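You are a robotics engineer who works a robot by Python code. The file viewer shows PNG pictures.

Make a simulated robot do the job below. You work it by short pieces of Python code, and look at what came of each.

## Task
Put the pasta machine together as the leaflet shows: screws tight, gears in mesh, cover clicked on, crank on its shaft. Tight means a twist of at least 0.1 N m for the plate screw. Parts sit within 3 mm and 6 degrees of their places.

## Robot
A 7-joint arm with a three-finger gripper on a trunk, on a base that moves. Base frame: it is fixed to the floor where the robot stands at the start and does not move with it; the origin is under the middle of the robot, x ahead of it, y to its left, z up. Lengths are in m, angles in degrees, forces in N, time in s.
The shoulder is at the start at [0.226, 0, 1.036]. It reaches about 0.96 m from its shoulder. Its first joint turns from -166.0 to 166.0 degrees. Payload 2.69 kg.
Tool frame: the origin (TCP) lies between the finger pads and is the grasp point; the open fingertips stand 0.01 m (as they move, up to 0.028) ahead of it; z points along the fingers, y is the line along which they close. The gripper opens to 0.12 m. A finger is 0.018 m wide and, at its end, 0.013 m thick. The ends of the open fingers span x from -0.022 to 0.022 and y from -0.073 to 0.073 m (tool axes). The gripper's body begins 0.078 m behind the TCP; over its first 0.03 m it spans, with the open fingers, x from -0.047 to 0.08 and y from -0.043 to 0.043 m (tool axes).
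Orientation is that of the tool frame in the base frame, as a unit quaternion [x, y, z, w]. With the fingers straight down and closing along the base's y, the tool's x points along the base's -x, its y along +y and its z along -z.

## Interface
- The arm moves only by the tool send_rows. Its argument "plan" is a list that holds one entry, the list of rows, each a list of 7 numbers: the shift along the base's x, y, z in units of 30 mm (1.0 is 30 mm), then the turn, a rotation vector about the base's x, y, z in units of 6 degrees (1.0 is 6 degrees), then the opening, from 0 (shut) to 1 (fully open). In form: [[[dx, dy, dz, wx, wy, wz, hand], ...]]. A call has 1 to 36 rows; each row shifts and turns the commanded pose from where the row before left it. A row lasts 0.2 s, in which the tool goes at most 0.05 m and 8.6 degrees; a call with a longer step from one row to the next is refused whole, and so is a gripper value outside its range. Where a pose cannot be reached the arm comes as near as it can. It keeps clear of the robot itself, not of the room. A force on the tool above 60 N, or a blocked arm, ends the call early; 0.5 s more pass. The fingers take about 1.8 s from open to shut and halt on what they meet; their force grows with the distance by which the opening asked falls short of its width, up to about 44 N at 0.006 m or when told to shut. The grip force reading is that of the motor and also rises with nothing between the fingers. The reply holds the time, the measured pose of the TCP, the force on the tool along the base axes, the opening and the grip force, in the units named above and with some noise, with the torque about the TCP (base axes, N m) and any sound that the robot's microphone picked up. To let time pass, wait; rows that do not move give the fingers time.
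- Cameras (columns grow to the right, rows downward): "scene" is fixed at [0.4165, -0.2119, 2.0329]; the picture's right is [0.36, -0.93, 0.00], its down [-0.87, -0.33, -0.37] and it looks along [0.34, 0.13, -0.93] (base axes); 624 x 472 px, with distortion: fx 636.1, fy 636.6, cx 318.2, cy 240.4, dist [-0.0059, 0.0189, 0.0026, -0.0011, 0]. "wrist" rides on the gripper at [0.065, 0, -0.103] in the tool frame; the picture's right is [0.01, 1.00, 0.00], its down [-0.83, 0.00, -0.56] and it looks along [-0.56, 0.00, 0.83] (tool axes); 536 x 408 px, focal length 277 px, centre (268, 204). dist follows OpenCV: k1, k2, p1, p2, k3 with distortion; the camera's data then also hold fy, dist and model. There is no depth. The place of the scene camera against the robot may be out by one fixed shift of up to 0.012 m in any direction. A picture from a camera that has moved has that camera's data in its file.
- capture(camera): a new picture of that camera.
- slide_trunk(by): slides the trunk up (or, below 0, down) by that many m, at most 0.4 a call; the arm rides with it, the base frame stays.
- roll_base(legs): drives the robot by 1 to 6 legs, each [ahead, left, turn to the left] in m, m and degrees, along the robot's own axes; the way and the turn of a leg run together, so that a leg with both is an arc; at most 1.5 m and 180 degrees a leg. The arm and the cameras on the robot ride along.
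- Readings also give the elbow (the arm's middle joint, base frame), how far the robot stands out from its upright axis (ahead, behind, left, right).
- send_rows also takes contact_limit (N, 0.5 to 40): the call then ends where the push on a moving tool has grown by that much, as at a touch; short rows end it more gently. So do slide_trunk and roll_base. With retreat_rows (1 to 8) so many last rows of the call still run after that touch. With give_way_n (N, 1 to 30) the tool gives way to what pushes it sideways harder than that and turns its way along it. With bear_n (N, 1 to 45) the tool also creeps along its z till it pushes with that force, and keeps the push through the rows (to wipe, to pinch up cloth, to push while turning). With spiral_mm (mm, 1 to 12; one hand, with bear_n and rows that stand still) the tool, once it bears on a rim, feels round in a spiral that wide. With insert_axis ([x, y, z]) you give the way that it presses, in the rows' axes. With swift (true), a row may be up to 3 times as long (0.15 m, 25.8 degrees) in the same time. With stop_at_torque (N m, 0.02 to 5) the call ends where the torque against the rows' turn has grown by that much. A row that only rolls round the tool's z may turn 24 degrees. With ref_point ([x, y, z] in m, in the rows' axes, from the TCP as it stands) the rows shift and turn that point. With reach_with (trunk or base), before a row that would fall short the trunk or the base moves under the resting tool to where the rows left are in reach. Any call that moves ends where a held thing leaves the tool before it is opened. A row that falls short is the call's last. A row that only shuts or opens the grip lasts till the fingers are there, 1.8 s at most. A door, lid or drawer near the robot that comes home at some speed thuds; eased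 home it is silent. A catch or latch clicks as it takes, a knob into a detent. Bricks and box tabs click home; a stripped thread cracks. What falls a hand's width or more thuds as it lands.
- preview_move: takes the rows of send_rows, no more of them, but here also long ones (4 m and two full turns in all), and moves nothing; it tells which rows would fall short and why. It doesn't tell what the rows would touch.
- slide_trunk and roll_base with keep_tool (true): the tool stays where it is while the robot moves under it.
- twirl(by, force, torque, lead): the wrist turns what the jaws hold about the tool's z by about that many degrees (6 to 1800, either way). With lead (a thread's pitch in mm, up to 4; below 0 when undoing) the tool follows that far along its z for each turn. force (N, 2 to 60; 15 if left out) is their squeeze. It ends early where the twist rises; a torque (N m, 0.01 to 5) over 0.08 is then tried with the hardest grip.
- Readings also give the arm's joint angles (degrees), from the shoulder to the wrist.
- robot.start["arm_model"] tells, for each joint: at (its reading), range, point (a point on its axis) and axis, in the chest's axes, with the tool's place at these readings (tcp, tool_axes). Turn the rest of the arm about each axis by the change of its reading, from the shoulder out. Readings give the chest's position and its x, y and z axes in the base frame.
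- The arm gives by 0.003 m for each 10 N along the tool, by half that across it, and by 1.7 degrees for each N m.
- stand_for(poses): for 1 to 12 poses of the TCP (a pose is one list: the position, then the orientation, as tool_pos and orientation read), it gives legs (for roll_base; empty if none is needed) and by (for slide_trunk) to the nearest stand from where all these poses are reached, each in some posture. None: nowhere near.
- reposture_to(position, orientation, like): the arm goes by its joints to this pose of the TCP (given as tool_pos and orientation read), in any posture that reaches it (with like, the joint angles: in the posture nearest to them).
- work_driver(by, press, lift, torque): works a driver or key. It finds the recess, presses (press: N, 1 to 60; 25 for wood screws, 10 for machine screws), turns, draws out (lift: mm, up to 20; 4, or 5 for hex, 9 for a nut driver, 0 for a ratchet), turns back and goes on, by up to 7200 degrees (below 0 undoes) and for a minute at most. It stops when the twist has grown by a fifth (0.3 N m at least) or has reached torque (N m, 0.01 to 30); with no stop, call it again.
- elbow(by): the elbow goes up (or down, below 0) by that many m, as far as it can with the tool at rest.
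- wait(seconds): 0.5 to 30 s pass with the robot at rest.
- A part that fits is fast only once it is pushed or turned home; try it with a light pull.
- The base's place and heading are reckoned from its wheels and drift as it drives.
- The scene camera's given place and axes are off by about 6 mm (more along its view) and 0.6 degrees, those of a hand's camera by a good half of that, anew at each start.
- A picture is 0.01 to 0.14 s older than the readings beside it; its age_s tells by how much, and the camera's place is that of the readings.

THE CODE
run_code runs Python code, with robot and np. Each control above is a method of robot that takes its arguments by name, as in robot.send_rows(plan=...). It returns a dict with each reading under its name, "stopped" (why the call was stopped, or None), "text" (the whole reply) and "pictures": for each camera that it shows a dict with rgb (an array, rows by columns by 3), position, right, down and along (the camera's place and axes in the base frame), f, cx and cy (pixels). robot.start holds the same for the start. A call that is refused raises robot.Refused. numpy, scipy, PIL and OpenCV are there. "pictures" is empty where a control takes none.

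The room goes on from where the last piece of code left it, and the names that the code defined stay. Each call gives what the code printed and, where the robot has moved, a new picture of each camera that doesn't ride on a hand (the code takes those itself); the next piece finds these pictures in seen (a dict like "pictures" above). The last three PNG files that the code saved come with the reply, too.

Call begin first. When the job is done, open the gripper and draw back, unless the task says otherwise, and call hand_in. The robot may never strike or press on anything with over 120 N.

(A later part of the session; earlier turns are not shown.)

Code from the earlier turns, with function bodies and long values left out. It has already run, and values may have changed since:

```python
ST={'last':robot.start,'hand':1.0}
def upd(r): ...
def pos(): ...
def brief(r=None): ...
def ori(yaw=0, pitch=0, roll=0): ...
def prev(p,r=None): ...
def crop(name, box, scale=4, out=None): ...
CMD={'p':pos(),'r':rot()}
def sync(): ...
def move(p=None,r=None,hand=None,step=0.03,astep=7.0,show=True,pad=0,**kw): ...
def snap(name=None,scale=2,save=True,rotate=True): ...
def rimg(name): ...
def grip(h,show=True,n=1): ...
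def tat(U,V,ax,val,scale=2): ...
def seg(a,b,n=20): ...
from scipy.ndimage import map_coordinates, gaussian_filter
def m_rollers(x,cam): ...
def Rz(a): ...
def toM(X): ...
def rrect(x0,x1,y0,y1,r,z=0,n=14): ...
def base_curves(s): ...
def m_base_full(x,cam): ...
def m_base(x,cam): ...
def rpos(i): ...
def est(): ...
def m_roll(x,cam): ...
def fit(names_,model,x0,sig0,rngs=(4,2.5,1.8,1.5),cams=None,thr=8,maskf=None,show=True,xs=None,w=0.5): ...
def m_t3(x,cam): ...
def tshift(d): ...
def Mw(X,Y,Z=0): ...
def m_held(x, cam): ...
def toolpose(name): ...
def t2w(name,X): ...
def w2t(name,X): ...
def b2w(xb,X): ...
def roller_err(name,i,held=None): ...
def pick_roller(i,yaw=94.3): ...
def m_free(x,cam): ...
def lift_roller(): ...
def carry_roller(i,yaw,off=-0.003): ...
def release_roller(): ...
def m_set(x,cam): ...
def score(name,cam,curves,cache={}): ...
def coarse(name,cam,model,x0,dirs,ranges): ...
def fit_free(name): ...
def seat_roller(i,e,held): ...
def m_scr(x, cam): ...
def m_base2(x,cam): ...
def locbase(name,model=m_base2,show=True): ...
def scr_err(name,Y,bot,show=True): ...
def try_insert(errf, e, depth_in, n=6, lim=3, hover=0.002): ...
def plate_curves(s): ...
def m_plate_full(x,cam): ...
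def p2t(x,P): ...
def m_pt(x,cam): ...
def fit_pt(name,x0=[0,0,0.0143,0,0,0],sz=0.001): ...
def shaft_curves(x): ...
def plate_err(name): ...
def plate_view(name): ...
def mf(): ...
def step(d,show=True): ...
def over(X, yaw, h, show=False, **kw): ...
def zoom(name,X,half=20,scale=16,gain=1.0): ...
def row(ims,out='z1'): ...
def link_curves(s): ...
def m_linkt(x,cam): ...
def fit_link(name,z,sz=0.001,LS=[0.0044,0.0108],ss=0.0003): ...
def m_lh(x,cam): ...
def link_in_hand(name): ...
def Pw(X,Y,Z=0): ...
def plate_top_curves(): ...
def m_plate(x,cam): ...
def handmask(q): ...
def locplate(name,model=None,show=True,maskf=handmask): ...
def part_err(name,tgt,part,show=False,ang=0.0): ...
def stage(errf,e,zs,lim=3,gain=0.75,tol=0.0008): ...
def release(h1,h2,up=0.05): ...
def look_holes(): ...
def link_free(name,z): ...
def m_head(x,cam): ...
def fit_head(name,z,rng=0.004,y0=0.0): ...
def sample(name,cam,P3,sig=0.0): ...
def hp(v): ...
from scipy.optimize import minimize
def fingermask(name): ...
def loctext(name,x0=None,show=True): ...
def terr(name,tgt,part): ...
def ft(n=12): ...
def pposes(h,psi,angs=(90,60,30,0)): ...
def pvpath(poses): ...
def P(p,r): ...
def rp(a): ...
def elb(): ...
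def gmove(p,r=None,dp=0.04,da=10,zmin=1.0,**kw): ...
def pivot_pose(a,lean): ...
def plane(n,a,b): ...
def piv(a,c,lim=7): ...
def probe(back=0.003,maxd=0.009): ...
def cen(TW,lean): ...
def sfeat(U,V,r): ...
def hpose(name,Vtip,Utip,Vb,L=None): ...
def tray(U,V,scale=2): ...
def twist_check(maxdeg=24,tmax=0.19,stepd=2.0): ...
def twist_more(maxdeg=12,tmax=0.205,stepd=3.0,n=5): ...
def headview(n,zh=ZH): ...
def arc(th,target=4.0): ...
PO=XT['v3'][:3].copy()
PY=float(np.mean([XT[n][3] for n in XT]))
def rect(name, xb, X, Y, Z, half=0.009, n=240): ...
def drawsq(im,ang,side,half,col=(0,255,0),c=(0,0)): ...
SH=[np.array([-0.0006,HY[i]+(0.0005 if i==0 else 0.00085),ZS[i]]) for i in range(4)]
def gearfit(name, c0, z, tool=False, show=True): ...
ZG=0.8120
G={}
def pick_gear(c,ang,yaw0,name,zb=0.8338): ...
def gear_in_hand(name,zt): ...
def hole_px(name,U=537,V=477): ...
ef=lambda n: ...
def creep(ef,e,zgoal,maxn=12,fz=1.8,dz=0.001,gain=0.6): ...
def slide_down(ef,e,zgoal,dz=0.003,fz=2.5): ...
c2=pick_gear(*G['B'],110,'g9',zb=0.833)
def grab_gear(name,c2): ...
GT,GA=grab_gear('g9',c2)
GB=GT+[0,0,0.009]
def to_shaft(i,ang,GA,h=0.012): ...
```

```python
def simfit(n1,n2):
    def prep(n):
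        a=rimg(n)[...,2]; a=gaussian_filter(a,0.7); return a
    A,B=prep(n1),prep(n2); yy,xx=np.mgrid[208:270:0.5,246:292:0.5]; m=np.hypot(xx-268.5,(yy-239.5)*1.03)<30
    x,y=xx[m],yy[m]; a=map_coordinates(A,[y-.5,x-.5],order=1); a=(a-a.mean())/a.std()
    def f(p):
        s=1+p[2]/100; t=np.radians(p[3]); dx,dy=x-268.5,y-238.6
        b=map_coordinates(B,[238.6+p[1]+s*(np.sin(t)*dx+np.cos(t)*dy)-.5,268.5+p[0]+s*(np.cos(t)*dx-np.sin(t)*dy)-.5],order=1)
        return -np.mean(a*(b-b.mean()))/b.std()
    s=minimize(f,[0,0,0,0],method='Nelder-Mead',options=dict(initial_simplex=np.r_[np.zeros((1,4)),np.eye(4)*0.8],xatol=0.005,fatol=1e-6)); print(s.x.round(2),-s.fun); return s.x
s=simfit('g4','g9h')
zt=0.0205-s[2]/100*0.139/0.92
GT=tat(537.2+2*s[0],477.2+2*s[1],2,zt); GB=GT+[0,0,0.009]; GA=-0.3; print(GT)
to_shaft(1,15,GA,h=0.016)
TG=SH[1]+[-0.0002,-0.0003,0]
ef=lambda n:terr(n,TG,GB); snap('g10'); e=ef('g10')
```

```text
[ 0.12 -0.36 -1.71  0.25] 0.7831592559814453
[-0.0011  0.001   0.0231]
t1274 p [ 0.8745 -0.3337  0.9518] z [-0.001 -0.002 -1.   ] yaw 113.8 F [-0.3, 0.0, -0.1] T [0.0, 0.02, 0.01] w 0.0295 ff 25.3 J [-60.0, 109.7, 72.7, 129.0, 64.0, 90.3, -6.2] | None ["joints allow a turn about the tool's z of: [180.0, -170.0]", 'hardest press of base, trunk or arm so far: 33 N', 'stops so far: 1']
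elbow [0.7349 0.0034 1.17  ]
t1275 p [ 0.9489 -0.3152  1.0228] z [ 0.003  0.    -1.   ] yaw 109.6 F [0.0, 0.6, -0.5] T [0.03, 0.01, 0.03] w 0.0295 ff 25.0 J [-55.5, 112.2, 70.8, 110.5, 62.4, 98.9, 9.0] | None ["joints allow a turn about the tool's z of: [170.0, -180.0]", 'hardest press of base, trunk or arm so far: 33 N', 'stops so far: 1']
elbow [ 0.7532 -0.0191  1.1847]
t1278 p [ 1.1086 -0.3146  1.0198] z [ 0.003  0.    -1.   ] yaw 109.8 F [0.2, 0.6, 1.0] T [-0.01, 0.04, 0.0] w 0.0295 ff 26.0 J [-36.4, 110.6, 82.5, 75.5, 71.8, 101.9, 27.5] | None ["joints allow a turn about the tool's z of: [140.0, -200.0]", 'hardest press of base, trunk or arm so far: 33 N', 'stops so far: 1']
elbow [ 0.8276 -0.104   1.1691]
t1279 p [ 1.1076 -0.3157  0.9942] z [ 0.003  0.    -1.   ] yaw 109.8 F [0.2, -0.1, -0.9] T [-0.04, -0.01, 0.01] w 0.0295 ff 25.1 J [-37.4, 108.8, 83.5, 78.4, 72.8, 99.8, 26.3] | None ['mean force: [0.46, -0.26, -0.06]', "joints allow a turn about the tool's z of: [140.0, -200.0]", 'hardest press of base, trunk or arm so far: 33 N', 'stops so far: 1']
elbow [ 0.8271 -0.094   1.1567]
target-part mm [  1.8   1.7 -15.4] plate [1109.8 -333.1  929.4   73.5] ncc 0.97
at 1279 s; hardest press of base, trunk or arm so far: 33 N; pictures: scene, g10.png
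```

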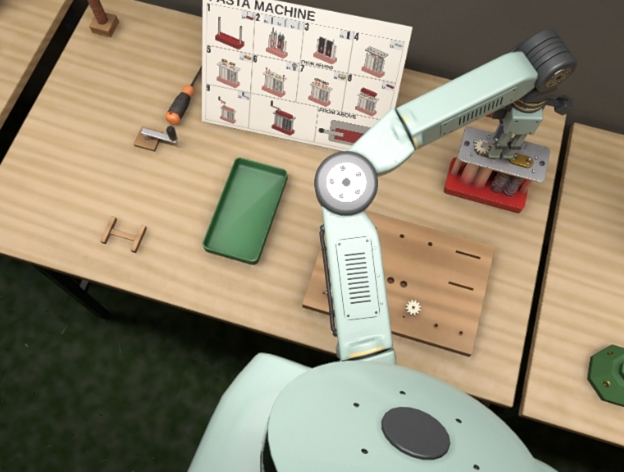

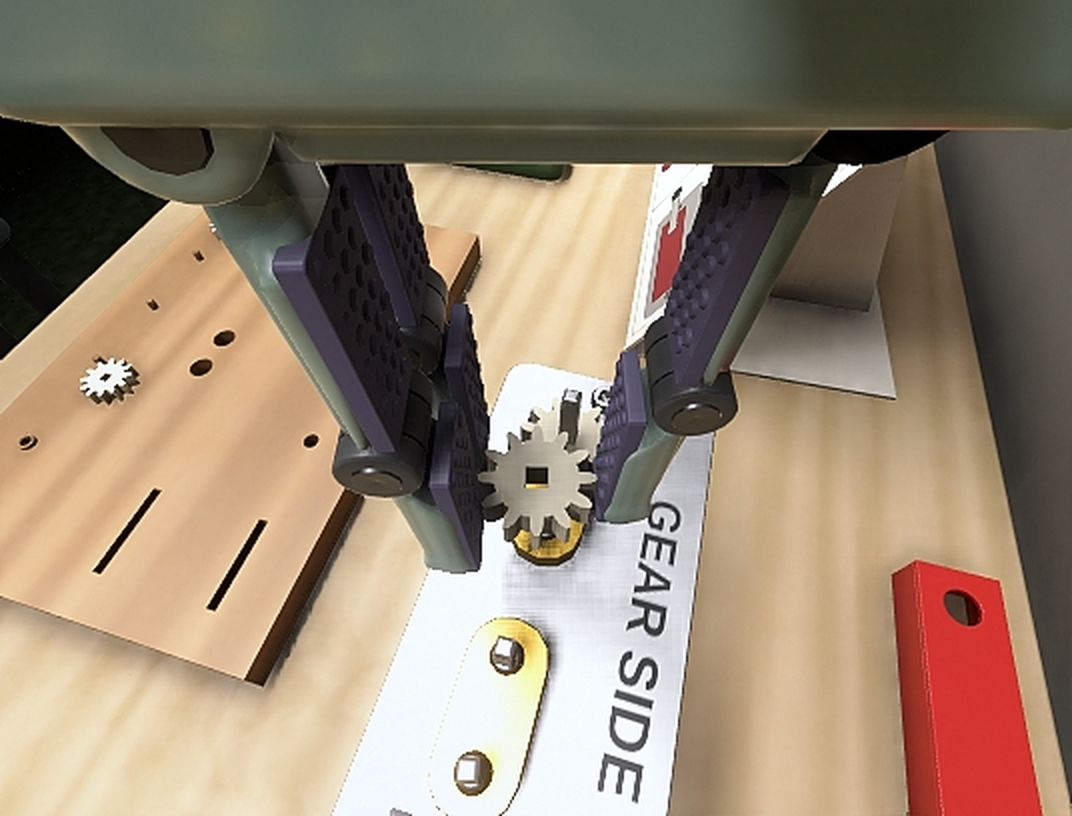

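```python
GT=tat(537.2+2*s[0],477.2+2*s[1],2,0.0228); GB=GT+[0,0,0.009]
e=ef('g10')
ok,e=stage(ef,e,[-0.008,-0.005],tol=0.0005,lim=2.5)
if ok: ok,e=creep(ef,e,0.003,fz=2.2)
snap('g11')
```

```text
target-part mm [  1.8   1.9 -15.7] plate [1109.8 -333.1  929.4   73.5] ncc 0.97
target-part mm [  0.6  -0.8 -15.6] plate [1109.9 -333.3  929.6   73.1] ncc 0.96
target-part mm [  0.1   0.1 -16.4] plate [1109.8 -333.1  928.9   72.8] ncc 0.96
target-part mm [-1.2  0.5 -9.1] plate [1109.4 -333.1  929.    74. ] ncc 0.96
   F [0.09, 0.01, 0.02] [0.05, 0.02, -0.02] 
target-part mm [ 0.2  0.  -9.3] plate [1109.9 -333.6  929.8   73.4] ncc 0.96
target-part mm [-0.4 -1.  -4.9] plate [1109.8 -333.2  929.7   74. ] ncc 0.96
   F [0.5, -0.17, 0.11] [-0.02, 0.01, 0.0] 
target-part mm [ 0.5 -0.7 -3.9] plate [1109.6 -333.8  929.9   73.2] ncc 0.96
    F [ 0.11 -0.14 -0.42] T [0.01, -0.01, 0.02]
target-part mm [ 0.5 -0.7 -2.1] plate [1108.9 -334.3  928.9   72.9] ncc 0.96
    F [ 0.01 -0.11 -0.19] T [0.01, -0.02, 0.03]
target-part mm [ 0.2  0.3 -1.2] plate [1109.8 -333.3  929.2   73.2] ncc 0.96
    F [-0.45 -0.15 -0.12] T [0.01, -0.01, -0.02]
target-part mm [ 0.2  0.3 -0.1] plate [1109.9 -333.9  929.2   73.6] ncc 0.96
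    F [ 0.24 -0.16  0.07] T [0.03, -0.01, -0.01]
target-part mm [ 0.3 -0.1  0.4] plate [1109.7 -333.8  929.5   73.3] ncc 0.95
    F [ 0.53 -0.03 -0.2 ] T [0.01, -0.01, -0.04]
target-part mm [ 0.3 -0.1  1.5] plate [1109.5 -333.5  928.9   73. ] ncc 0.95
    F [-0.34 -0.08  0.07] T [-0.01, 0.0, 0.01]
target-part mm [ 0.3 -0.2  2.5] plate [1110.1 -333.   929.5   73.2] ncc 0.96
    F [ 0.3  -0.22 -0.15] T [0.02, 0.03, 0.0]
target-part mm [-0.6 -0.4  3.6] plate [1109.9 -333.8  929.4   73.9] ncc 0.96
    F [-0.05 -0.25  0.01] T [-0.03, -0.04, -0.02]
at 1291 s; hardest press of base, trunk or arm so far: 33 N; pictures: scene, g11.png
```

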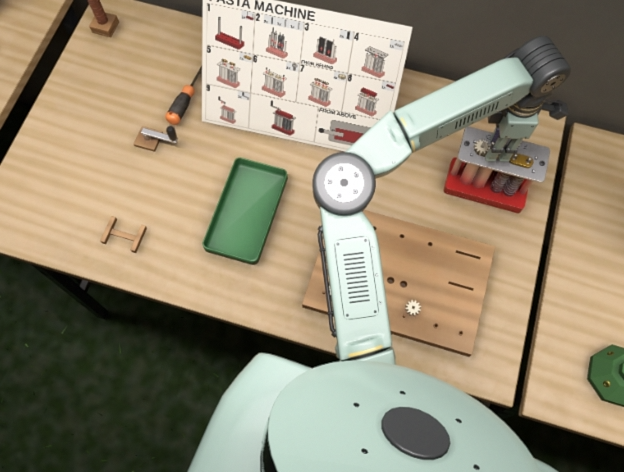

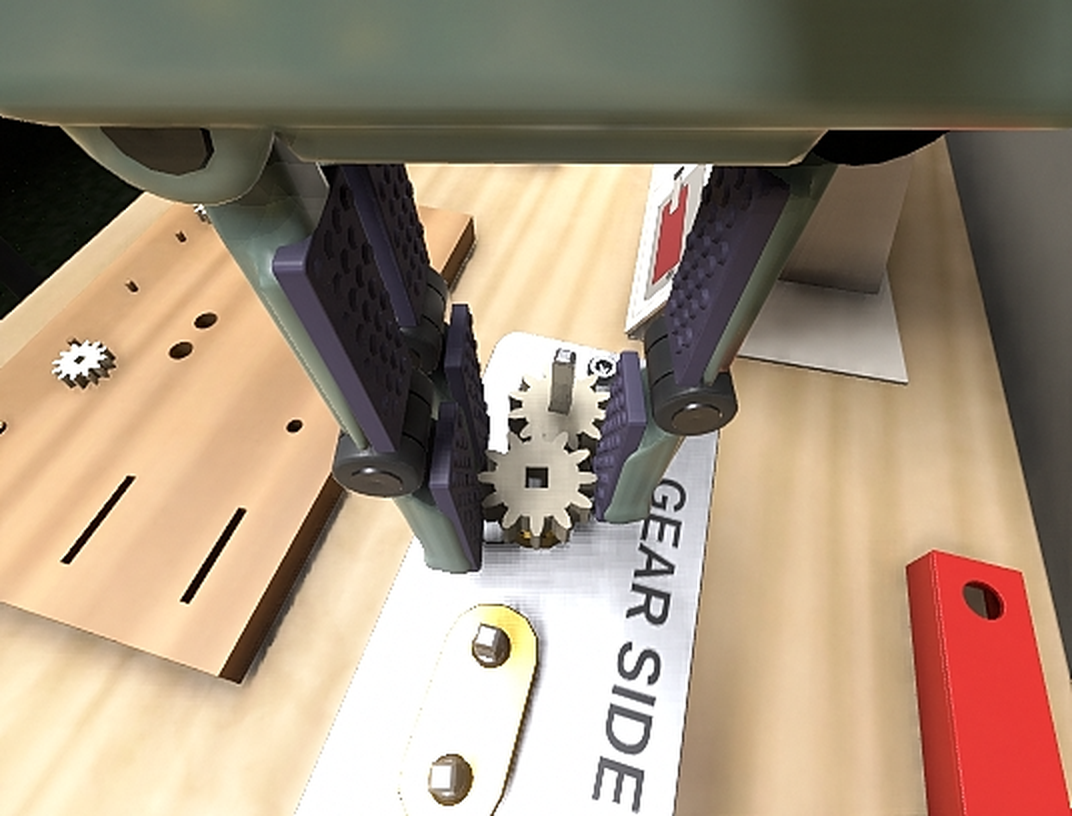

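```python
ok,e=creep(ef,e,0.013,fz=2.2,gain=0.4)
snap('g12'); crop('g12',(230,165,320,285),8,out='c1')
```

```text
target-part mm [0.  0.7 4.6] plate [1110.1 -333.3  929.3   73.2] ncc 0.95
    F [ 0.05  0.33 -0.47] T [-0.01, -0.02, 0.0]
target-part mm [-0.6 -0.6  4.9] plate [1109.4 -332.9  928.7   72.8] ncc 0.96
    F [-0.14  0.09 -0.23] T [-0.01, 0.01, -0.01]
target-part mm [ 0.3 -0.3  5.8] plate [1109.3 -333.4  929.1   73.8] ncc 0.95
    F [ 0.22  0.25 -0.18] T [-0.01, -0.01, 0.01]
target-part mm [ 0.3 -0.3  7. ] plate [1109.7 -334.   928.6   73.1] ncc 0.97
    F [ 0.29 -0.19 -0.23] T [-0.01, 0.02, -0.01]
target-part mm [-0.3  0.   7.3] plate [1109.8 -333.   929.1   73. ] ncc 0.96
    F [-0.27 -0.2  -0.41] T [0.0, -0.05, 0.03]
target-part mm [-0.3  0.1  8.4] plate [1109.3 -332.9  929.2   73.6] ncc 0.95
    F [-0.11  0.19  0.08] T [-0.02, -0.02, 0.01]
target-part mm [-0.6  0.8  9. ] plate [1109.9 -333.1  929.7   72.7] ncc 0.95
    F [-0.28  0.6   1.38] T [0.01, 0.0, -0.02]
target-part mm [-0.5  0.9  8.9] plate [1109.9 -333.1  929.7   72.6] ncc 0.96
    F [0.15 0.37 2.67] T [0.05, -0.01, 0.01]
at 1298 s; hardest press of base, trunk or arm so far: 33 N; pictures: scene, g12.png, c1.png
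```

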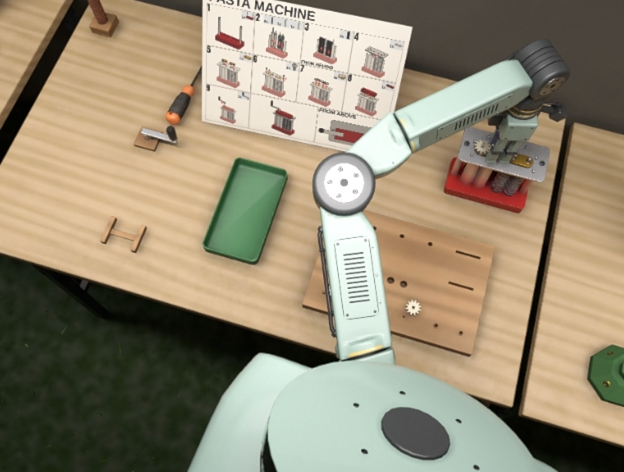

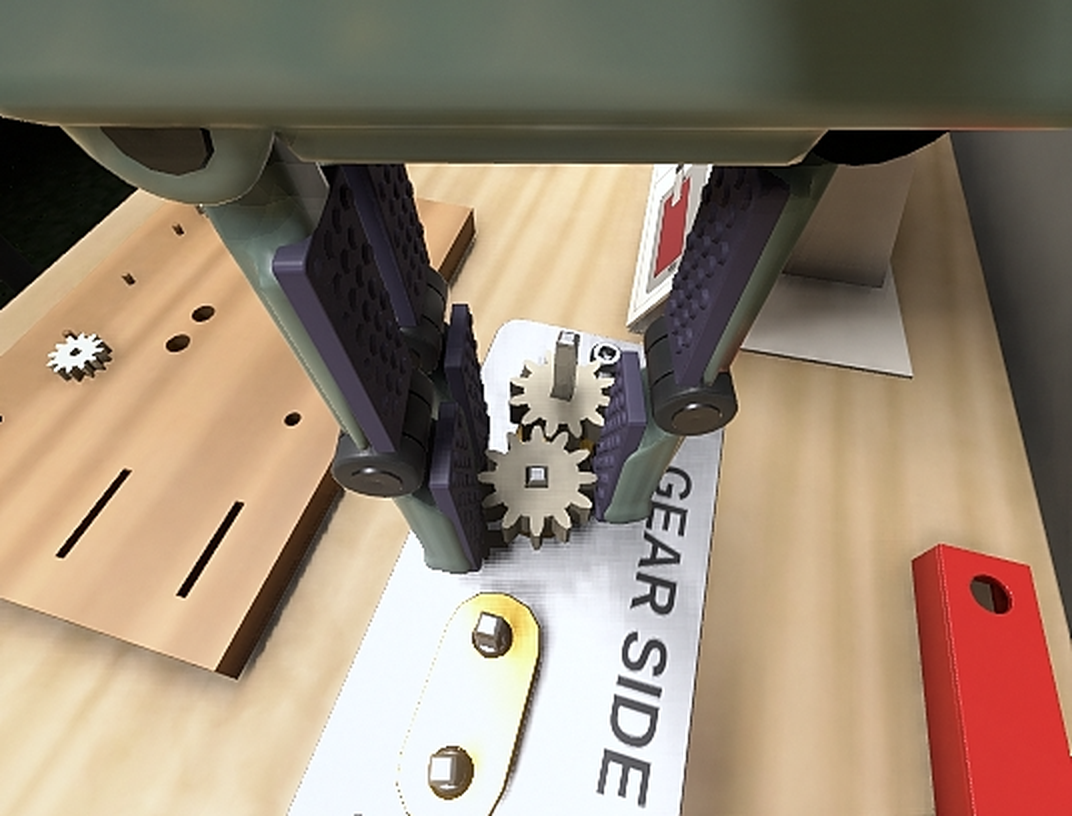

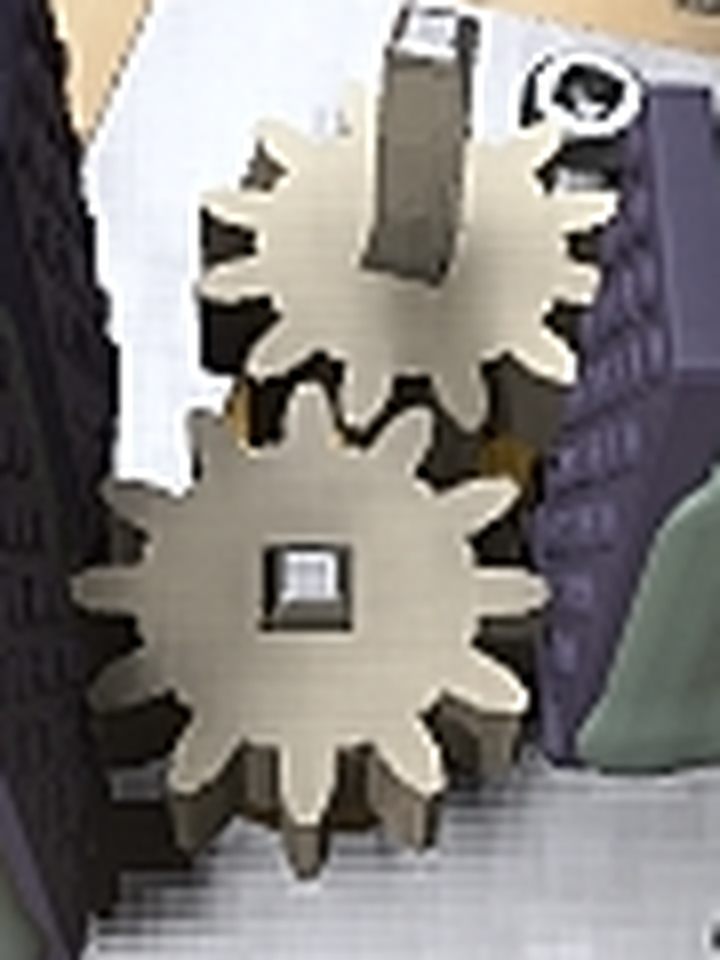

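```python
def let_go(name):
    step([0,0,0.0015]); grip(0.32,n=3)
    move(CMD['p']+[0,0,0.012],step=0.004,show=False); move(CMD['p']+[0,0,0.038],step=0.012,pad=2); snap(name)
let_go('g13')
gmove([0.93,-0.30,1.0],ori(150,0),dp=0.08,da=30)
print(prev([0.7935,-0.268,0.834],ori(179,0)))
print(prev([0.769,-0.111,0.834],ori(97,0)))
```

```text
p [ 1.1093 -0.3127  0.9694] F [-0.03 -0.06  0.36] T [-0.01, -0.01, 0.01] 
t1300 p [ 1.1093 -0.3127  0.9694] z [ 0.003  0.    -1.   ] yaw 109.8 F [-0.1, -0.4, -0.2] T [-0.01, 0.02, -0.02] w 0.0384 ff 0.1 J [-37.9, 107.0, 84.9, 80.0, 74.2, 97.8, 26.0] | None ['mean force: [-0.04, 0.23, -0.16]', "joints allow a turn about the tool's z of: [140.0, -200.0]", 'hardest press of base, trunk or arm so far: 33 N', 'stops so far: 1']
t1303 p [ 1.1086 -0.3136  1.0195] z [ 0.003  0.    -1.   ] yaw 109.8 F [0.1, 0.2, -0.1] T [0.0, -0.02, 0.03] w 0.0384 ff 0.1 J [-36.4, 110.6, 82.5, 75.4, 71.7, 101.9, 27.7] | None ['mean force: [0.15, -0.2, 0.09]', "joints allow a turn about the tool's z of: [140.0, -200.0]", 'hardest press of base, trunk or arm so far: 33 N', 'stops so far: 1']
t1306 p [ 0.9278 -0.3012  0.9994] z [ 0.001 -0.002 -1.   ] yaw 149.9 F [-0.2, -0.3, 0.1] T [-0.01, 0.03, 0.01] w 0.0384 ff 0.1 J [-60.5, 112.7, 71.6, 116.2, 61.4, 95.1, -30.9] | None ["joints allow a turn about the tool's z of: [210.0, -140.0]", 'hardest press of base, trunk or arm so far: 33 N', 'stops so far: 1']
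elbow [ 0.7284 -0.0022  1.189 ]
would fall short: row 5 (row 5: joint 4 at its end (1 is at the shoulder); short by 0.017 m and 2.0 degrees; the last pose is in reach with the trunk moved by -0.1 m; with reach_with the robot looks for a place from which the rows are in reach)
every row is in reach
at 1306 s; hardest press of base, trunk or arm so far: 33 N; pictures: scene, g13.png
```

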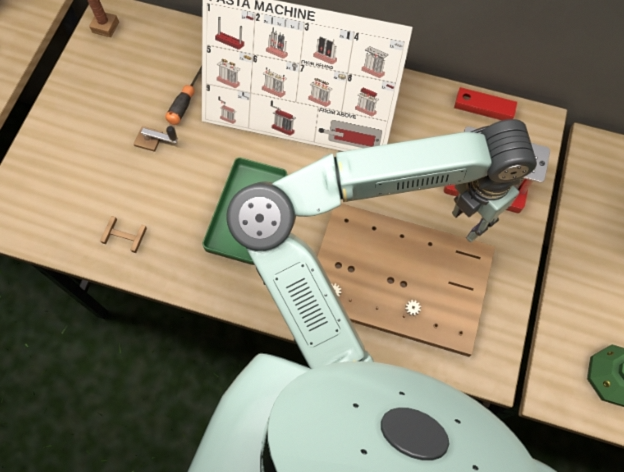

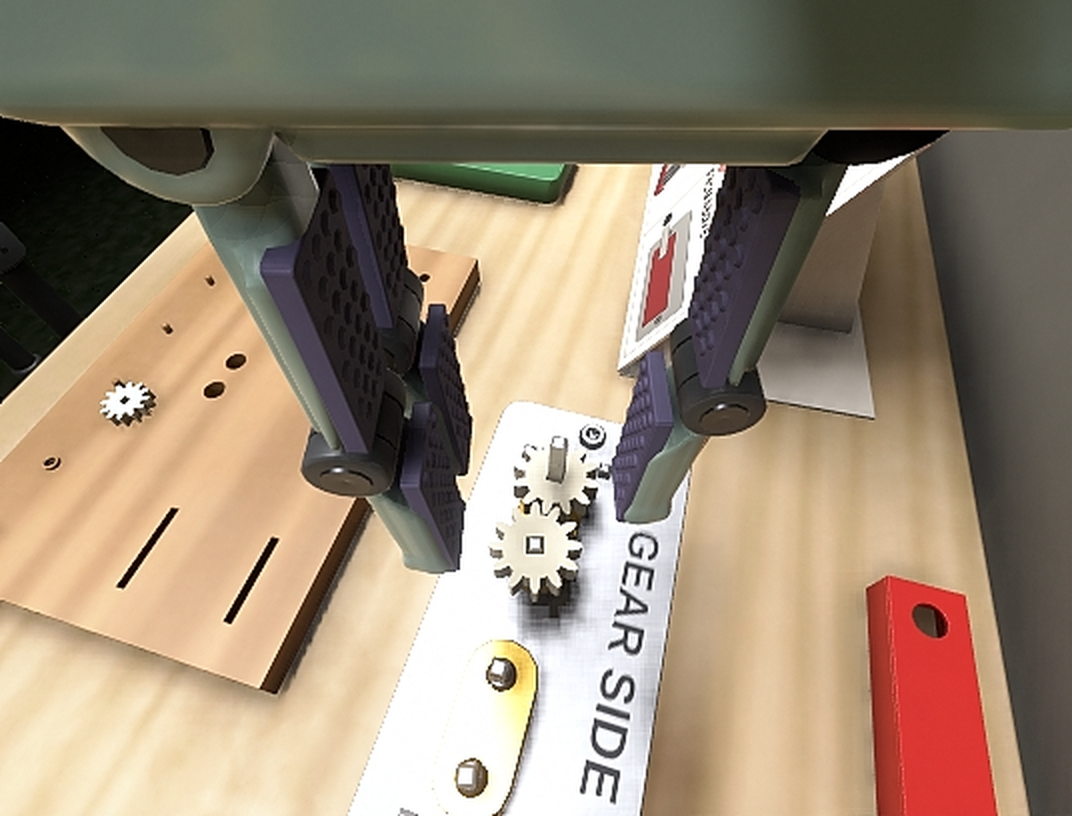

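```python
gmove([0.83,-0.16,0.95],ori(97.4,0),dp=0.06,da=30)
gmove([0.772,-0.112,0.875],ori(97.4,0),dp=0.05,hand=0.36,pad=2); snap('g14')
c,a,o=gearfit('g14',np.array([0.769,-0.111,ZG]),ZG); G['D']=(c,a)
```

```text
t1309 p [ 0.8277 -0.161   0.9498] z [ 0.001 -0.001 -1.   ] yaw 97.1 F [0.1, 0.6, -0.4] T [0.0, 0.0, -0.02] w 0.0384 ff 0.0 J [-91.2, 101.4, 66.6, 134.1, 65.4, 97.9, 35.4] | None ["joints allow a turn about the tool's z of: [140.0, -50.0]", 'hardest press of base, trunk or arm so far: 33 N', 'stops so far: 1']
elbow [0.5644 0.0792 1.1214]
t1312 p [ 0.7668 -0.1138  0.8733] z [ 0.003 -0.003 -1.   ] yaw 97.7 F [-0.7, -0.9, 0.4] T [0.03, -0.01, 0.0] w 0.0434 ff 0.0 J [-106.8, 92.3, 75.1, 143.8, 76.5, 96.6, 43.8] | None ['mean force: [0.05, 0.29, -0.43]', "joints allow a turn about the tool's z of: [130.0, -150.0]", 'hardest press of base, trunk or arm so far: 33 N', 'stops so far: 1']
elbow [0.4679 0.0842 1.0592]
g14 centre [ 0.7668 -0.1097] hole off mm 0.07 0.04 teeth 7.4 hole 7.9 -> 7.4 rmax 15.7 side 6.0
at 1312 s; hardest press of base, trunk or arm so far: 33 N; pictures: scene, g14.png
```

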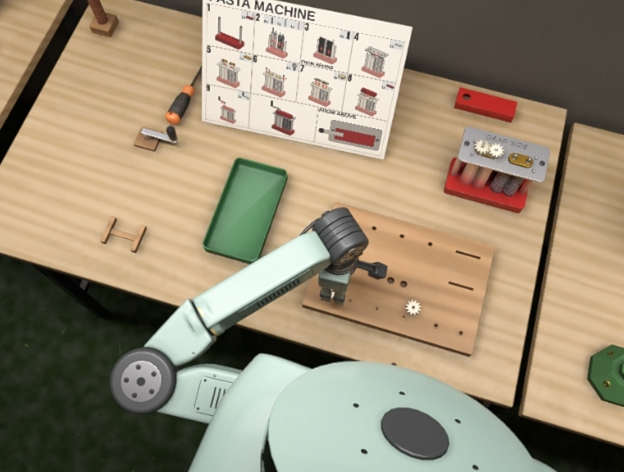

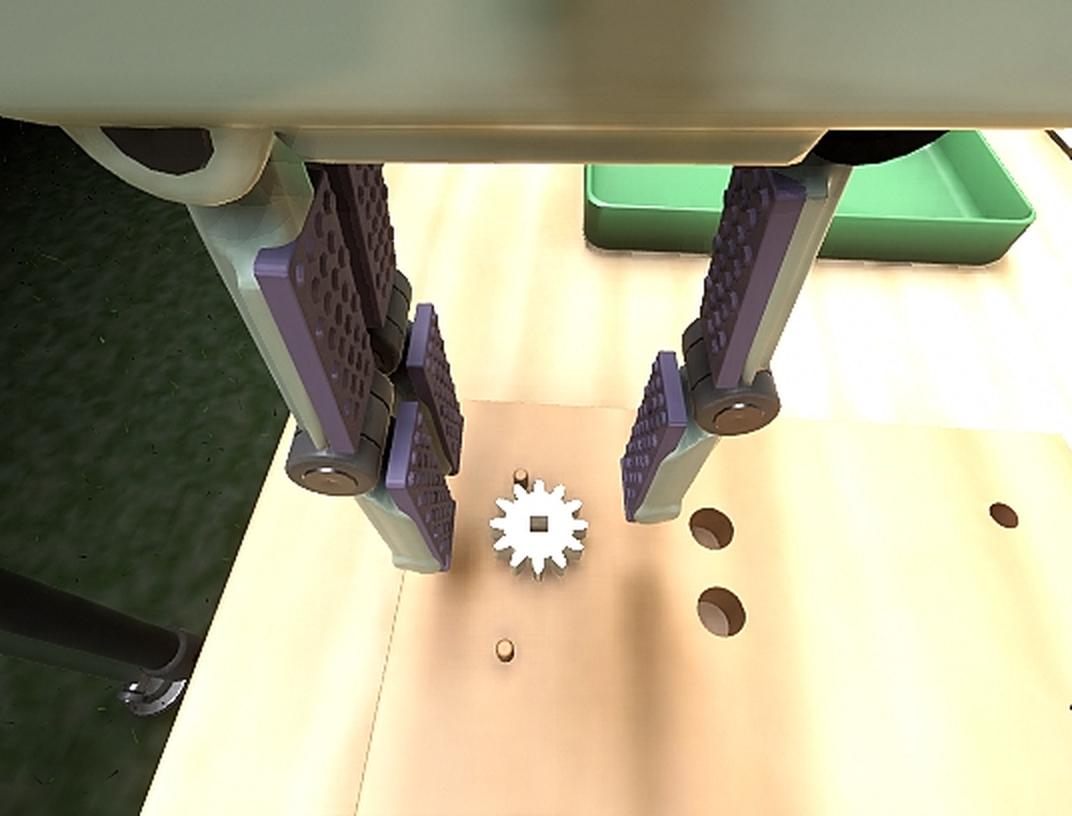

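```python
c2=pick_gear(*G['D'],97,'g15',zb=0.833)
if c2 is not None and not ST['last']['stopped']:
    GT,GA=grab_gear('g15',c2); s=simfit('g4','g15h')
```

```text
t1313 p [ 0.7641 -0.1104  0.8602] z [ 0.003 -0.003 -1.   ] yaw 97.7 F [0.0, 0.0, 0.0] T [0.0, 0.02, -0.02] w 0.0434 ff 0.0 J [-108.0, 91.2, 77.5, 144.6, 79.0, 96.1, 44.6] | None ['mean force: [0.11, 0.32, -0.57]', "joints allow a turn about the tool's z of: [130.0, -180.0]", 'hardest press of base, trunk or arm so far: 33 N', 'stops so far: 1']
elbow [0.4588 0.0821 1.0477]
g15 centre [ 0.7673 -0.1099] hole off mm 0.09 -0.03 teeth 7.4 hole 7.3 -> 7.4 rmax 15.5 side 6.3
err [ 4.2  1.1 -0.1]
g15 centre [ 0.7665 -0.1091] hole off mm -0.04 -0.03 teeth 7.4 hole 7.6 -> 7.4 rmax 15.6 side 6.0
err [ 0.4  0.3 -0.5]
t1316 p [ 0.767  -0.1091  0.8343] z [ 0.003 -0.003 -1.   ] yaw 97.7 F [0.5, -0.9, 0.1] T [0.03, 0.03, 0.0] w 0.0434 ff 0.1 J [-107.7, 89.8, 82.4, 144.7, 83.9, 94.4, 44.7] | None ['mean force: [-0.18, -0.32, 0.19]', "joints allow a turn about the tool's z of: [120.0, -220.0]", 'hardest press of base, trunk or arm so far: 33 N', 'stops so far: 1']
g15 centre [ 0.7665 -0.1102] hole off mm 0.12 -0.13 teeth 7.4 hole 7.7 -> 7.4 rmax 15.4 side 6.0
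in tool [0.0001 0.0007 0.0223]
p [ 0.7683 -0.1097  0.8327] F [ 0.08 -0.32  0.03] T [0.01, -0.02, 0.0] 
t1319 p [ 0.7681 -0.1092  0.8327] z [ 0.002 -0.004 -1.   ] yaw 97.3 F [0.4, 0.4, -0.3] T [0.03, 0.0, -0.04] w 0.0291 ff 25.3 J [-107.9, 89.6, 82.7, 144.7, 84.2, 94.3, 45.3] | None ['mean force: [0.13, 0.16, 0.21]', "joints allow a turn about the tool's z of: [120.0, -220.0]", 'hardest press of base, trunk or arm so far: 33 N', 'stops so far: 1']
t1320 p [ 0.7682 -0.1093  0.8525] z [ 0.002 -0.004 -1.   ] yaw 97.3 F [1.2, -0.1, 0.3] T [-0.02, 0.01, -0.03] w 0.0291 ff 25.5 J [-107.6, 90.9, 79.1, 144.2, 80.5, 95.4, 45.2] | None ['mean force: [-0.16, 0.01, 0.36]', "joints allow a turn about the tool's z of: [130.0, -210.0]", 'hardest press of base, trunk or arm so far: 33 N', 'stops so far: 1']
g15h centre [ 0.7671 -0.1105] hole off mm -0.07 -0.19 teeth 7.4 hole 7.1 -> 7.4 rmax 15.5 side 6.1
in hand [0.0011 0.0009 0.0207] angle 0.1
537.1702658571363 479.9922554160342 24.014535937500078 0.02069999999999994
GT [0.001  0.001  0.0209]
[-0.02  1.03 -0.07 -0.29] 0.8536757826805115
at 1320 s; hardest press of base, trunk or arm so far: 33 N; pictures: scene, g15.png, g15h.png
```

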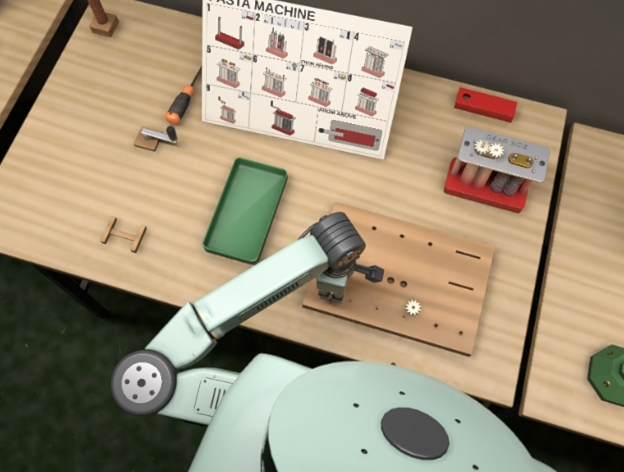

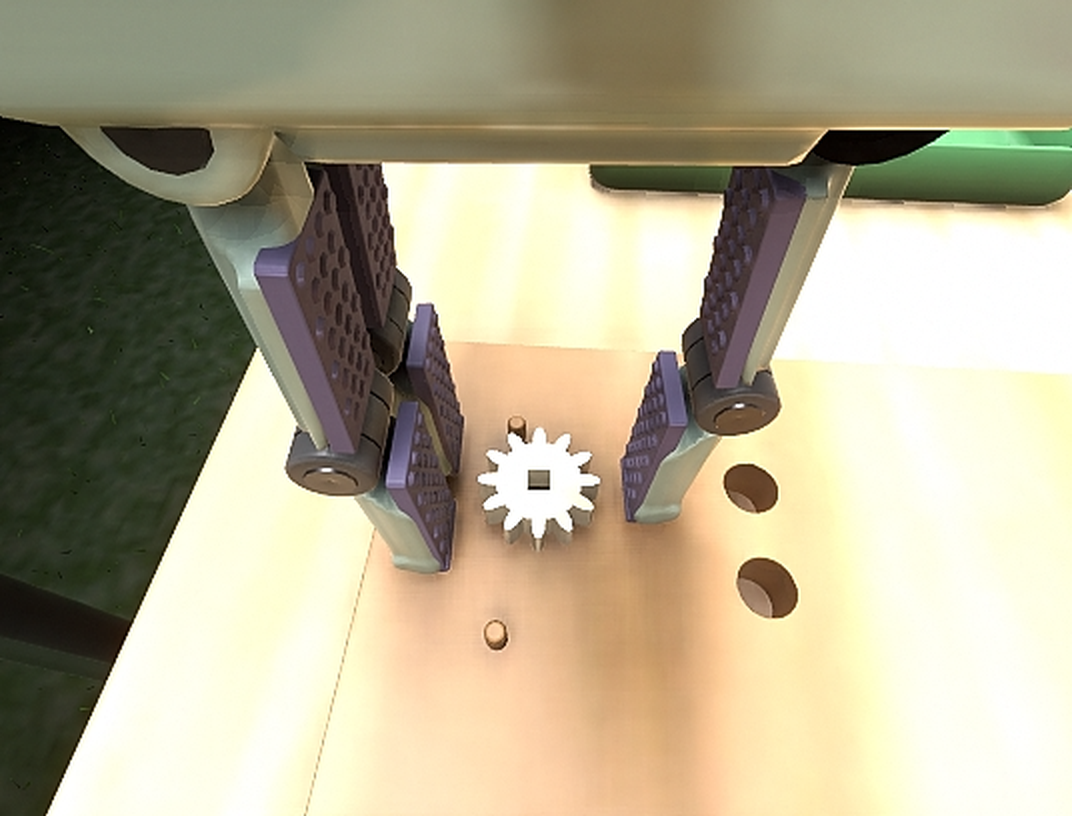

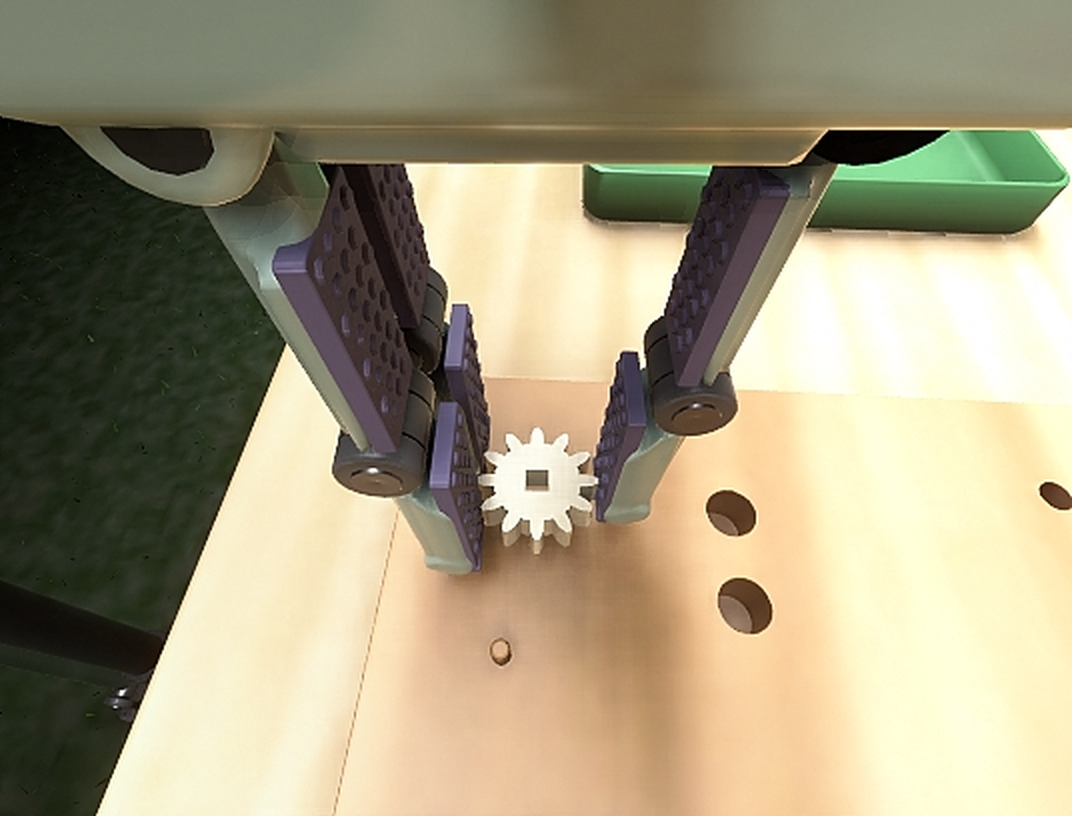

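```python
GT=tat(537.3,479.7,2,0.021); GB=GT+[0,0,0.009]; print(GT)
gmove(CMD['p']+[0.03,-0.02,0.05],dp=0.05)
to_shaft(2,0,0.0,h=0.016)
TG=SH[2]+[-0.0001,-0.0002,0]
ef=lambda n:terr(n,TG,GB); snap('g16',save=False); e=ef('g16')
ok,e=stage(ef,e,[-0.008,-0.005],tol=0.0005,lim=2.5)
if ok: ok,e=creep(ef,e,0.013,fz=2.2,maxn=20)
snap('g17'); crop('g17',(230,165,320,285),8,out='c1')
```

```text
[0.0009 0.001  0.021 ]
t1322 p [ 0.8003 -0.1278  0.9036] z [ 0.002 -0.004 -1.   ] yaw 97.4 F [1.1, 0.1, 0.0] T [0.0, 0.0, 0.02] w 0.0291 ff 25.4 J [-99.4, 95.8, 71.8, 139.1, 72.3, 97.2, 40.7] | None ["joints allow a turn about the tool's z of: [130.0, -110.0]", 'hardest press of base, trunk or arm so far: 33 N', 'stops so far: 1']
elbow [0.5122 0.0845 1.0795]
t1323 p [ 0.8499 -0.1273  0.9503] z [-0.001 -0.004 -1.   ] yaw 97.3 F [-0.2, -0.3, -0.6] T [-0.01, 0.0, 0.02] w 0.0291 ff 25.2 J [-92.6, 103.3, 70.5, 128.7, 67.3, 96.2, 42.8] | None ["joints allow a turn about the tool's z of: [130.0, -50.0]", 'hardest press of base, trunk or arm so far: 33 N', 'stops so far: 1']
elbow [0.5587 0.0764 1.1299]
t1327 p [ 0.9479 -0.3484  1.0218] z [ 0.003  0.006 -1.   ] yaw 94.4 F [0.0, 0.5, 0.4] T [-0.01, -0.01, -0.02] w 0.0291 ff 25.2 J [-50.6, 112.6, 71.1, 109.9, 62.4, 98.8, 20.2] | None ["joints allow a turn about the tool's z of: [150.0, -190.0]", 'hardest press of base, trunk or arm so far: 33 N', 'stops so far: 1']
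elbow [ 0.7719 -0.0436  1.185 ]
t1329 p [ 1.1106 -0.3495  1.0188] z [ 0.001  0.004 -1.   ] yaw 94.4 F [0.1, -0.5, -0.7] T [0.01, 0.01, 0.02] w 0.0291 ff 25.1 J [-32.0, 110.7, 82.8, 73.6, 72.0, 102.3, 40.6] | None ["joints allow a turn about the tool's z of: [130.0, -210.0]", 'hardest press of base, trunk or arm so far: 33 N', 'stops so far: 1']
elbow [ 0.8418 -0.1273  1.1689]
t1331 p [ 1.1114 -0.3519  0.9946] z [ 0.001  0.004 -1.   ] yaw 94.4 F [0.0, 0.3, -1.0] T [0.01, -0.02, -0.02] w 0.0291 ff 25.1 J [-32.8, 108.8, 83.9, 76.4, 73.2, 100.0, 39.3] | None ['mean force: [-0.08, 0.04, -0.15]', "joints allow a turn about the tool's z of: [130.0, -210.0]", 'hardest press of base, trunk or arm so far: 33 N', 'stops so far: 1']
elbow [ 0.8398 -0.1198  1.1556]
target-part mm [  1.5   0.3 -17.6] plate [1110.7 -333.7  929.2   73.5] ncc 0.83
target-part mm [  1.5   0.2 -17.8] plate [1110.6 -333.8  929.3   76.9] ncc 0.76
target-part mm [ -0.2  -0.4 -17.3] plate [1109.8 -333.5  929.3   74.1] ncc 0.77
target-part mm [ 0.2  0.1 -7.2] plate [1109.9 -333.1  929.2   73.4] ncc 0.75
   F [0.53, 0.03, -0.29] [-0.03, 0.0, 0.0] 
target-part mm [-0.8 -0.3 -5.1] plate [1109.5 -333.5  929.7   75.4] ncc 0.81
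   F [-0.27, -0.01, -0.2] [0.03, 0.03, 0.03] 
target-part mm [-0.8 -0.3 -3.4] plate [1109.1 -333.8  929.2   74.4] ncc 0.83
    F [-0.49  0.36 -0.03] T [0.01, 0.01, 0.01]
target-part mm [ 0.6 -0.6 -3. ] plate [1109.4 -333.2  929.1   72.1] ncc 0.78
    F [ 0.13 -0.14  0.13] T [-0.01, 0.02, 0.0]
target-part mm [ 0.2  0.2 -2.7] plate [1109.4 -333.2  929.3   75. ] ncc 0.94
    F [-0.31 -0.12  0.31] T [0.02, -0.03, 0.01]
target-part mm [ 0.3  0.1 -1.4] plate [1109.5 -333.5  929.1   73.9] ncc 0.92
    F [ 1.12  0.3  -0.15] T [0.03, -0.03, 0.02]
target-part mm [ 0.3  0.3 -0.3] plate [1109.7 -333.9  929.3   74.2] ncc 0.95
    F [ 0.65 -0.07  0.17] T [-0.04, 0.02, -0.01]
target-part mm [0.3 0.2 0.9] plate [1109.  -333.6  929.3   73.7] ncc 0.95
    F [0.05 0.05 0.22] T [-0.02, -0.03, 0.0]
target-part mm [0.3 0.2 0.8] plate [1109.  -333.7  929.2   74.2] ncc 0.96
    F [ 0.19  0.09 -0.24] T [0.01, 0.0, 0.0]
target-part mm [-0.6  0.   2.7] plate [1109.4 -333.1  928.9   71.7] ncc 0.84
    F [-0.02 -0.28  0.25] T [0.01, -0.03, 0.03]
target-part mm [-0.5  0.   3.7] plate [1109.8 -333.7  928.6   72.2] ncc 0.84
    F [-0.11 -0.11  0.  ] T [0.01, -0.01, -0.02]
target-part mm [-0.6 -0.1  4.8] plate [1110.2 -333.3  929.4   74.6] ncc 0.95
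    F [ 0.02 -0.16  0.05] T [0.0, -0.03, -0.03]
target-part mm [ 0.3 -0.6  6.1] plate [1109.5 -333.2  929.2   73.9] ncc 0.98
    F [ 1.16 -0.72  0.34] T [0.02, 0.01, 0.04]
target-part mm [ 0.3 -0.5  7.5] plate [1109.7 -333.2  929.3   74.2] ncc 0.94
    F [ 0.07 -0.24  0.12] T [0.02, -0.01, -0.01]
target-part mm [0.1 0.5 7.5] plate [1109.9 -333.7  929.    73.5] ncc 0.93
    F [-0.03  0.52  0.62] T [0.04, 0.0, 0.0]
target-part mm [0.4 0.6 7.8] plate [1109.3 -333.8  929.2   73.3] ncc 0.94
    F [1.93 0.36 4.28] T [-0.07, -0.01, 0.03]
at 1348 s; hardest press of base, trunk or arm so far: 33 N; pictures: scene, g17.png, c1.png
```

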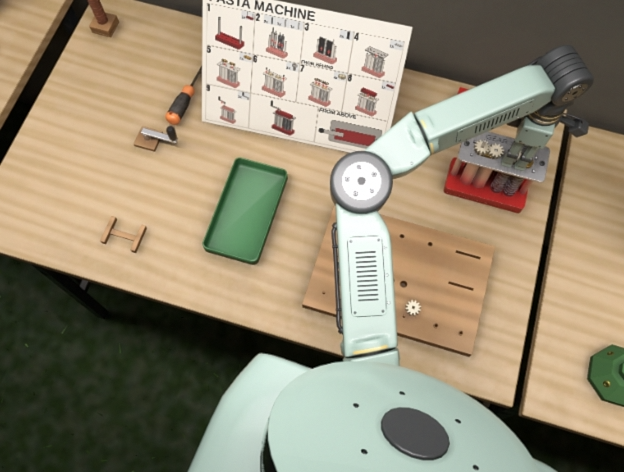

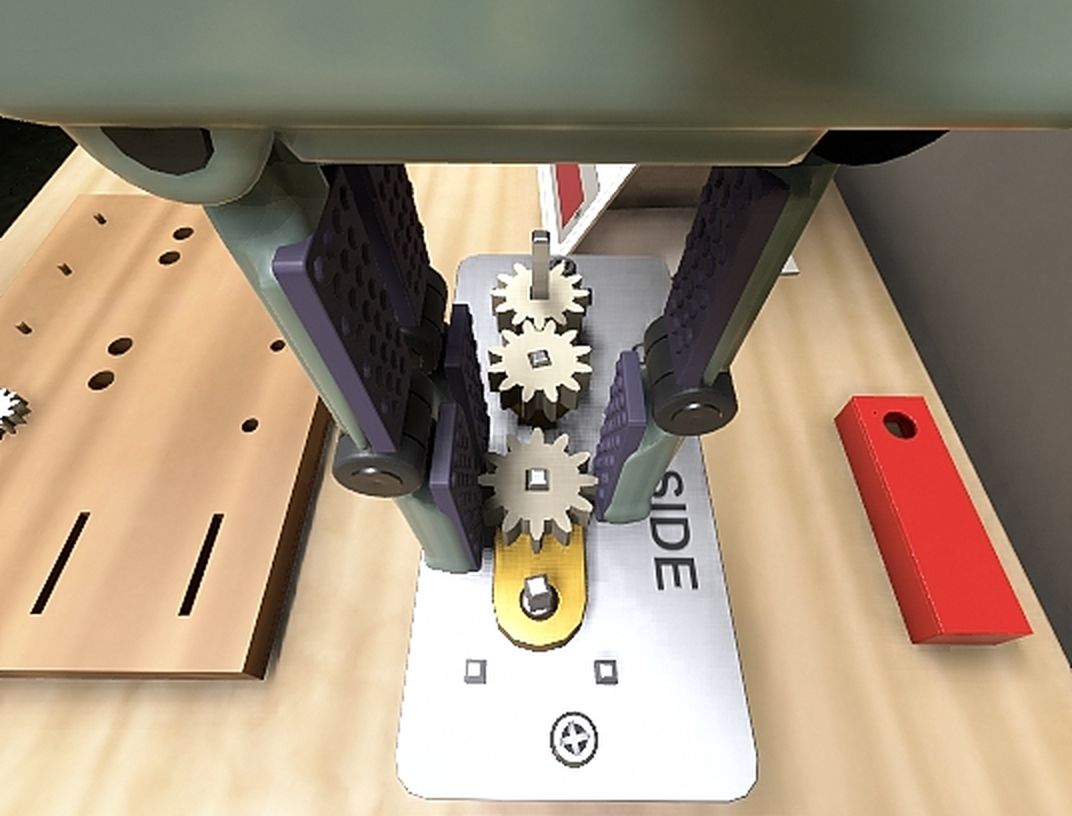

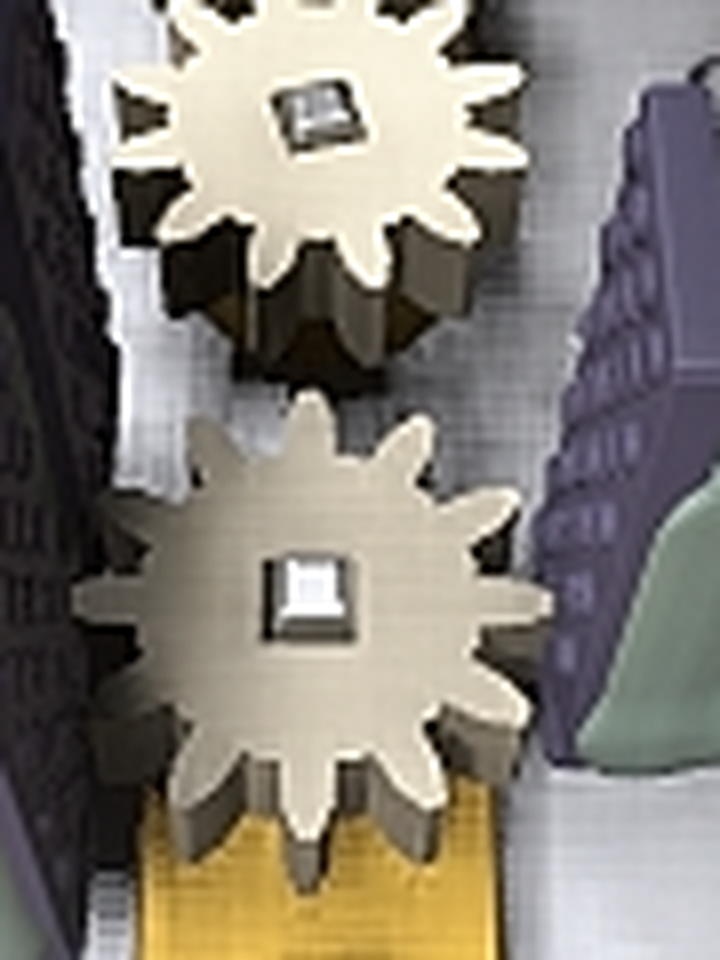

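```python
let_go('g18')
for n in ('g12','g16','g17','g18'):
    a,c=loctext(n,show=False); b,_=locplate(n,show=False); print(n,((b2w(b,SH[3])-b2w(a,SH[3]))*1000).round(1),c)
gmove([0.93,-0.30,1.03],ori(150,0),dp=0.08,da=30)
r=upd(robot.slide_trunk(by=-0.1)); sync(); brief(); print(elb())
print(prev([0.792,-0.268,0.834],ori(179,0)))
```

```text
p [ 1.1116 -0.3522  0.9692] F [0.74 0.47 2.58] T [-0.06, -0.08, -0.01] 
t1350 p [ 1.1117 -0.3522  0.9692] z [-0.003 -0.    -1.   ] yaw 94.3 F [-0.1, 0.2, 0.5] T [-0.01, -0.02, 0.02] w 0.0383 ff 0.1 J [-33.1, 106.9, 85.2, 77.9, 74.3, 98.2, 38.8] | None ['mean force: [0.08, -0.09, -0.01]', "joints allow a turn about the tool's z of: [130.0, -210.0]", 'hardest press of base, trunk or arm so far: 33 N', 'stops so far: 1']
t1353 p [ 1.1107 -0.3526  1.0192] z [-0.003 -0.    -1.   ] yaw 94.3 F [-0.5, -0.2, 0.1] T [-0.04, 0.0, 0.02] w 0.0383 ff 0.1 J [-31.7, 110.7, 82.8, 73.3, 71.8, 102.5, 40.4] | None ['mean force: [0.18, -0.15, 0.07]', "joints allow a turn about the tool's z of: [130.0, -210.0]", 'hardest press of base, trunk or arm so far: 33 N', 'stops so far: 1']
g12 [ 0.   0.7 -0.1] 0.96477973
g16 [-0.2 -0.2  0.7] 0.82522684
g17 [-0.1  0.2  0.1] 0.9548432
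g18 [-0.2  0.1  1. ] 0.83240265
t1356 p [ 0.926  -0.3013  1.0297] z [ 0.002 -0.001 -1.   ] yaw 150.2 F [-0.2, 0.3, 0.5] T [0.01, -0.04, -0.02] w 0.0383 ff 0.0 J [-60.0, 112.9, 67.8, 113.8, 59.9, 99.2, -31.2] | None ["joints allow a turn about the tool's z of: [210.0, -140.0]", 'hardest press of base, trunk or arm so far: 33 N', 'stops so far: 1']
elbow [ 0.7296 -0.0053  1.1894]
t1358 p [ 0.9265 -0.3     0.931 ] z [-0.001 -0.002 -1.   ] yaw 149.9 F [-1.0, 0.2, -0.2] T [0.0, -0.02, -0.01] w 0.0383 ff 0.0 J [-59.8, 112.6, 67.6, 113.5, 60.0, 99.7, -31.1] | None ['hardest press of base, trunk or arm so far: 33 N', 'stops so far: 1']
[ 0.7304 -0.0046  1.0885]
every row is in reach
at 1358 s; hardest press of base, trunk or arm so far: 33 N; pictures: scene, g18.png
```

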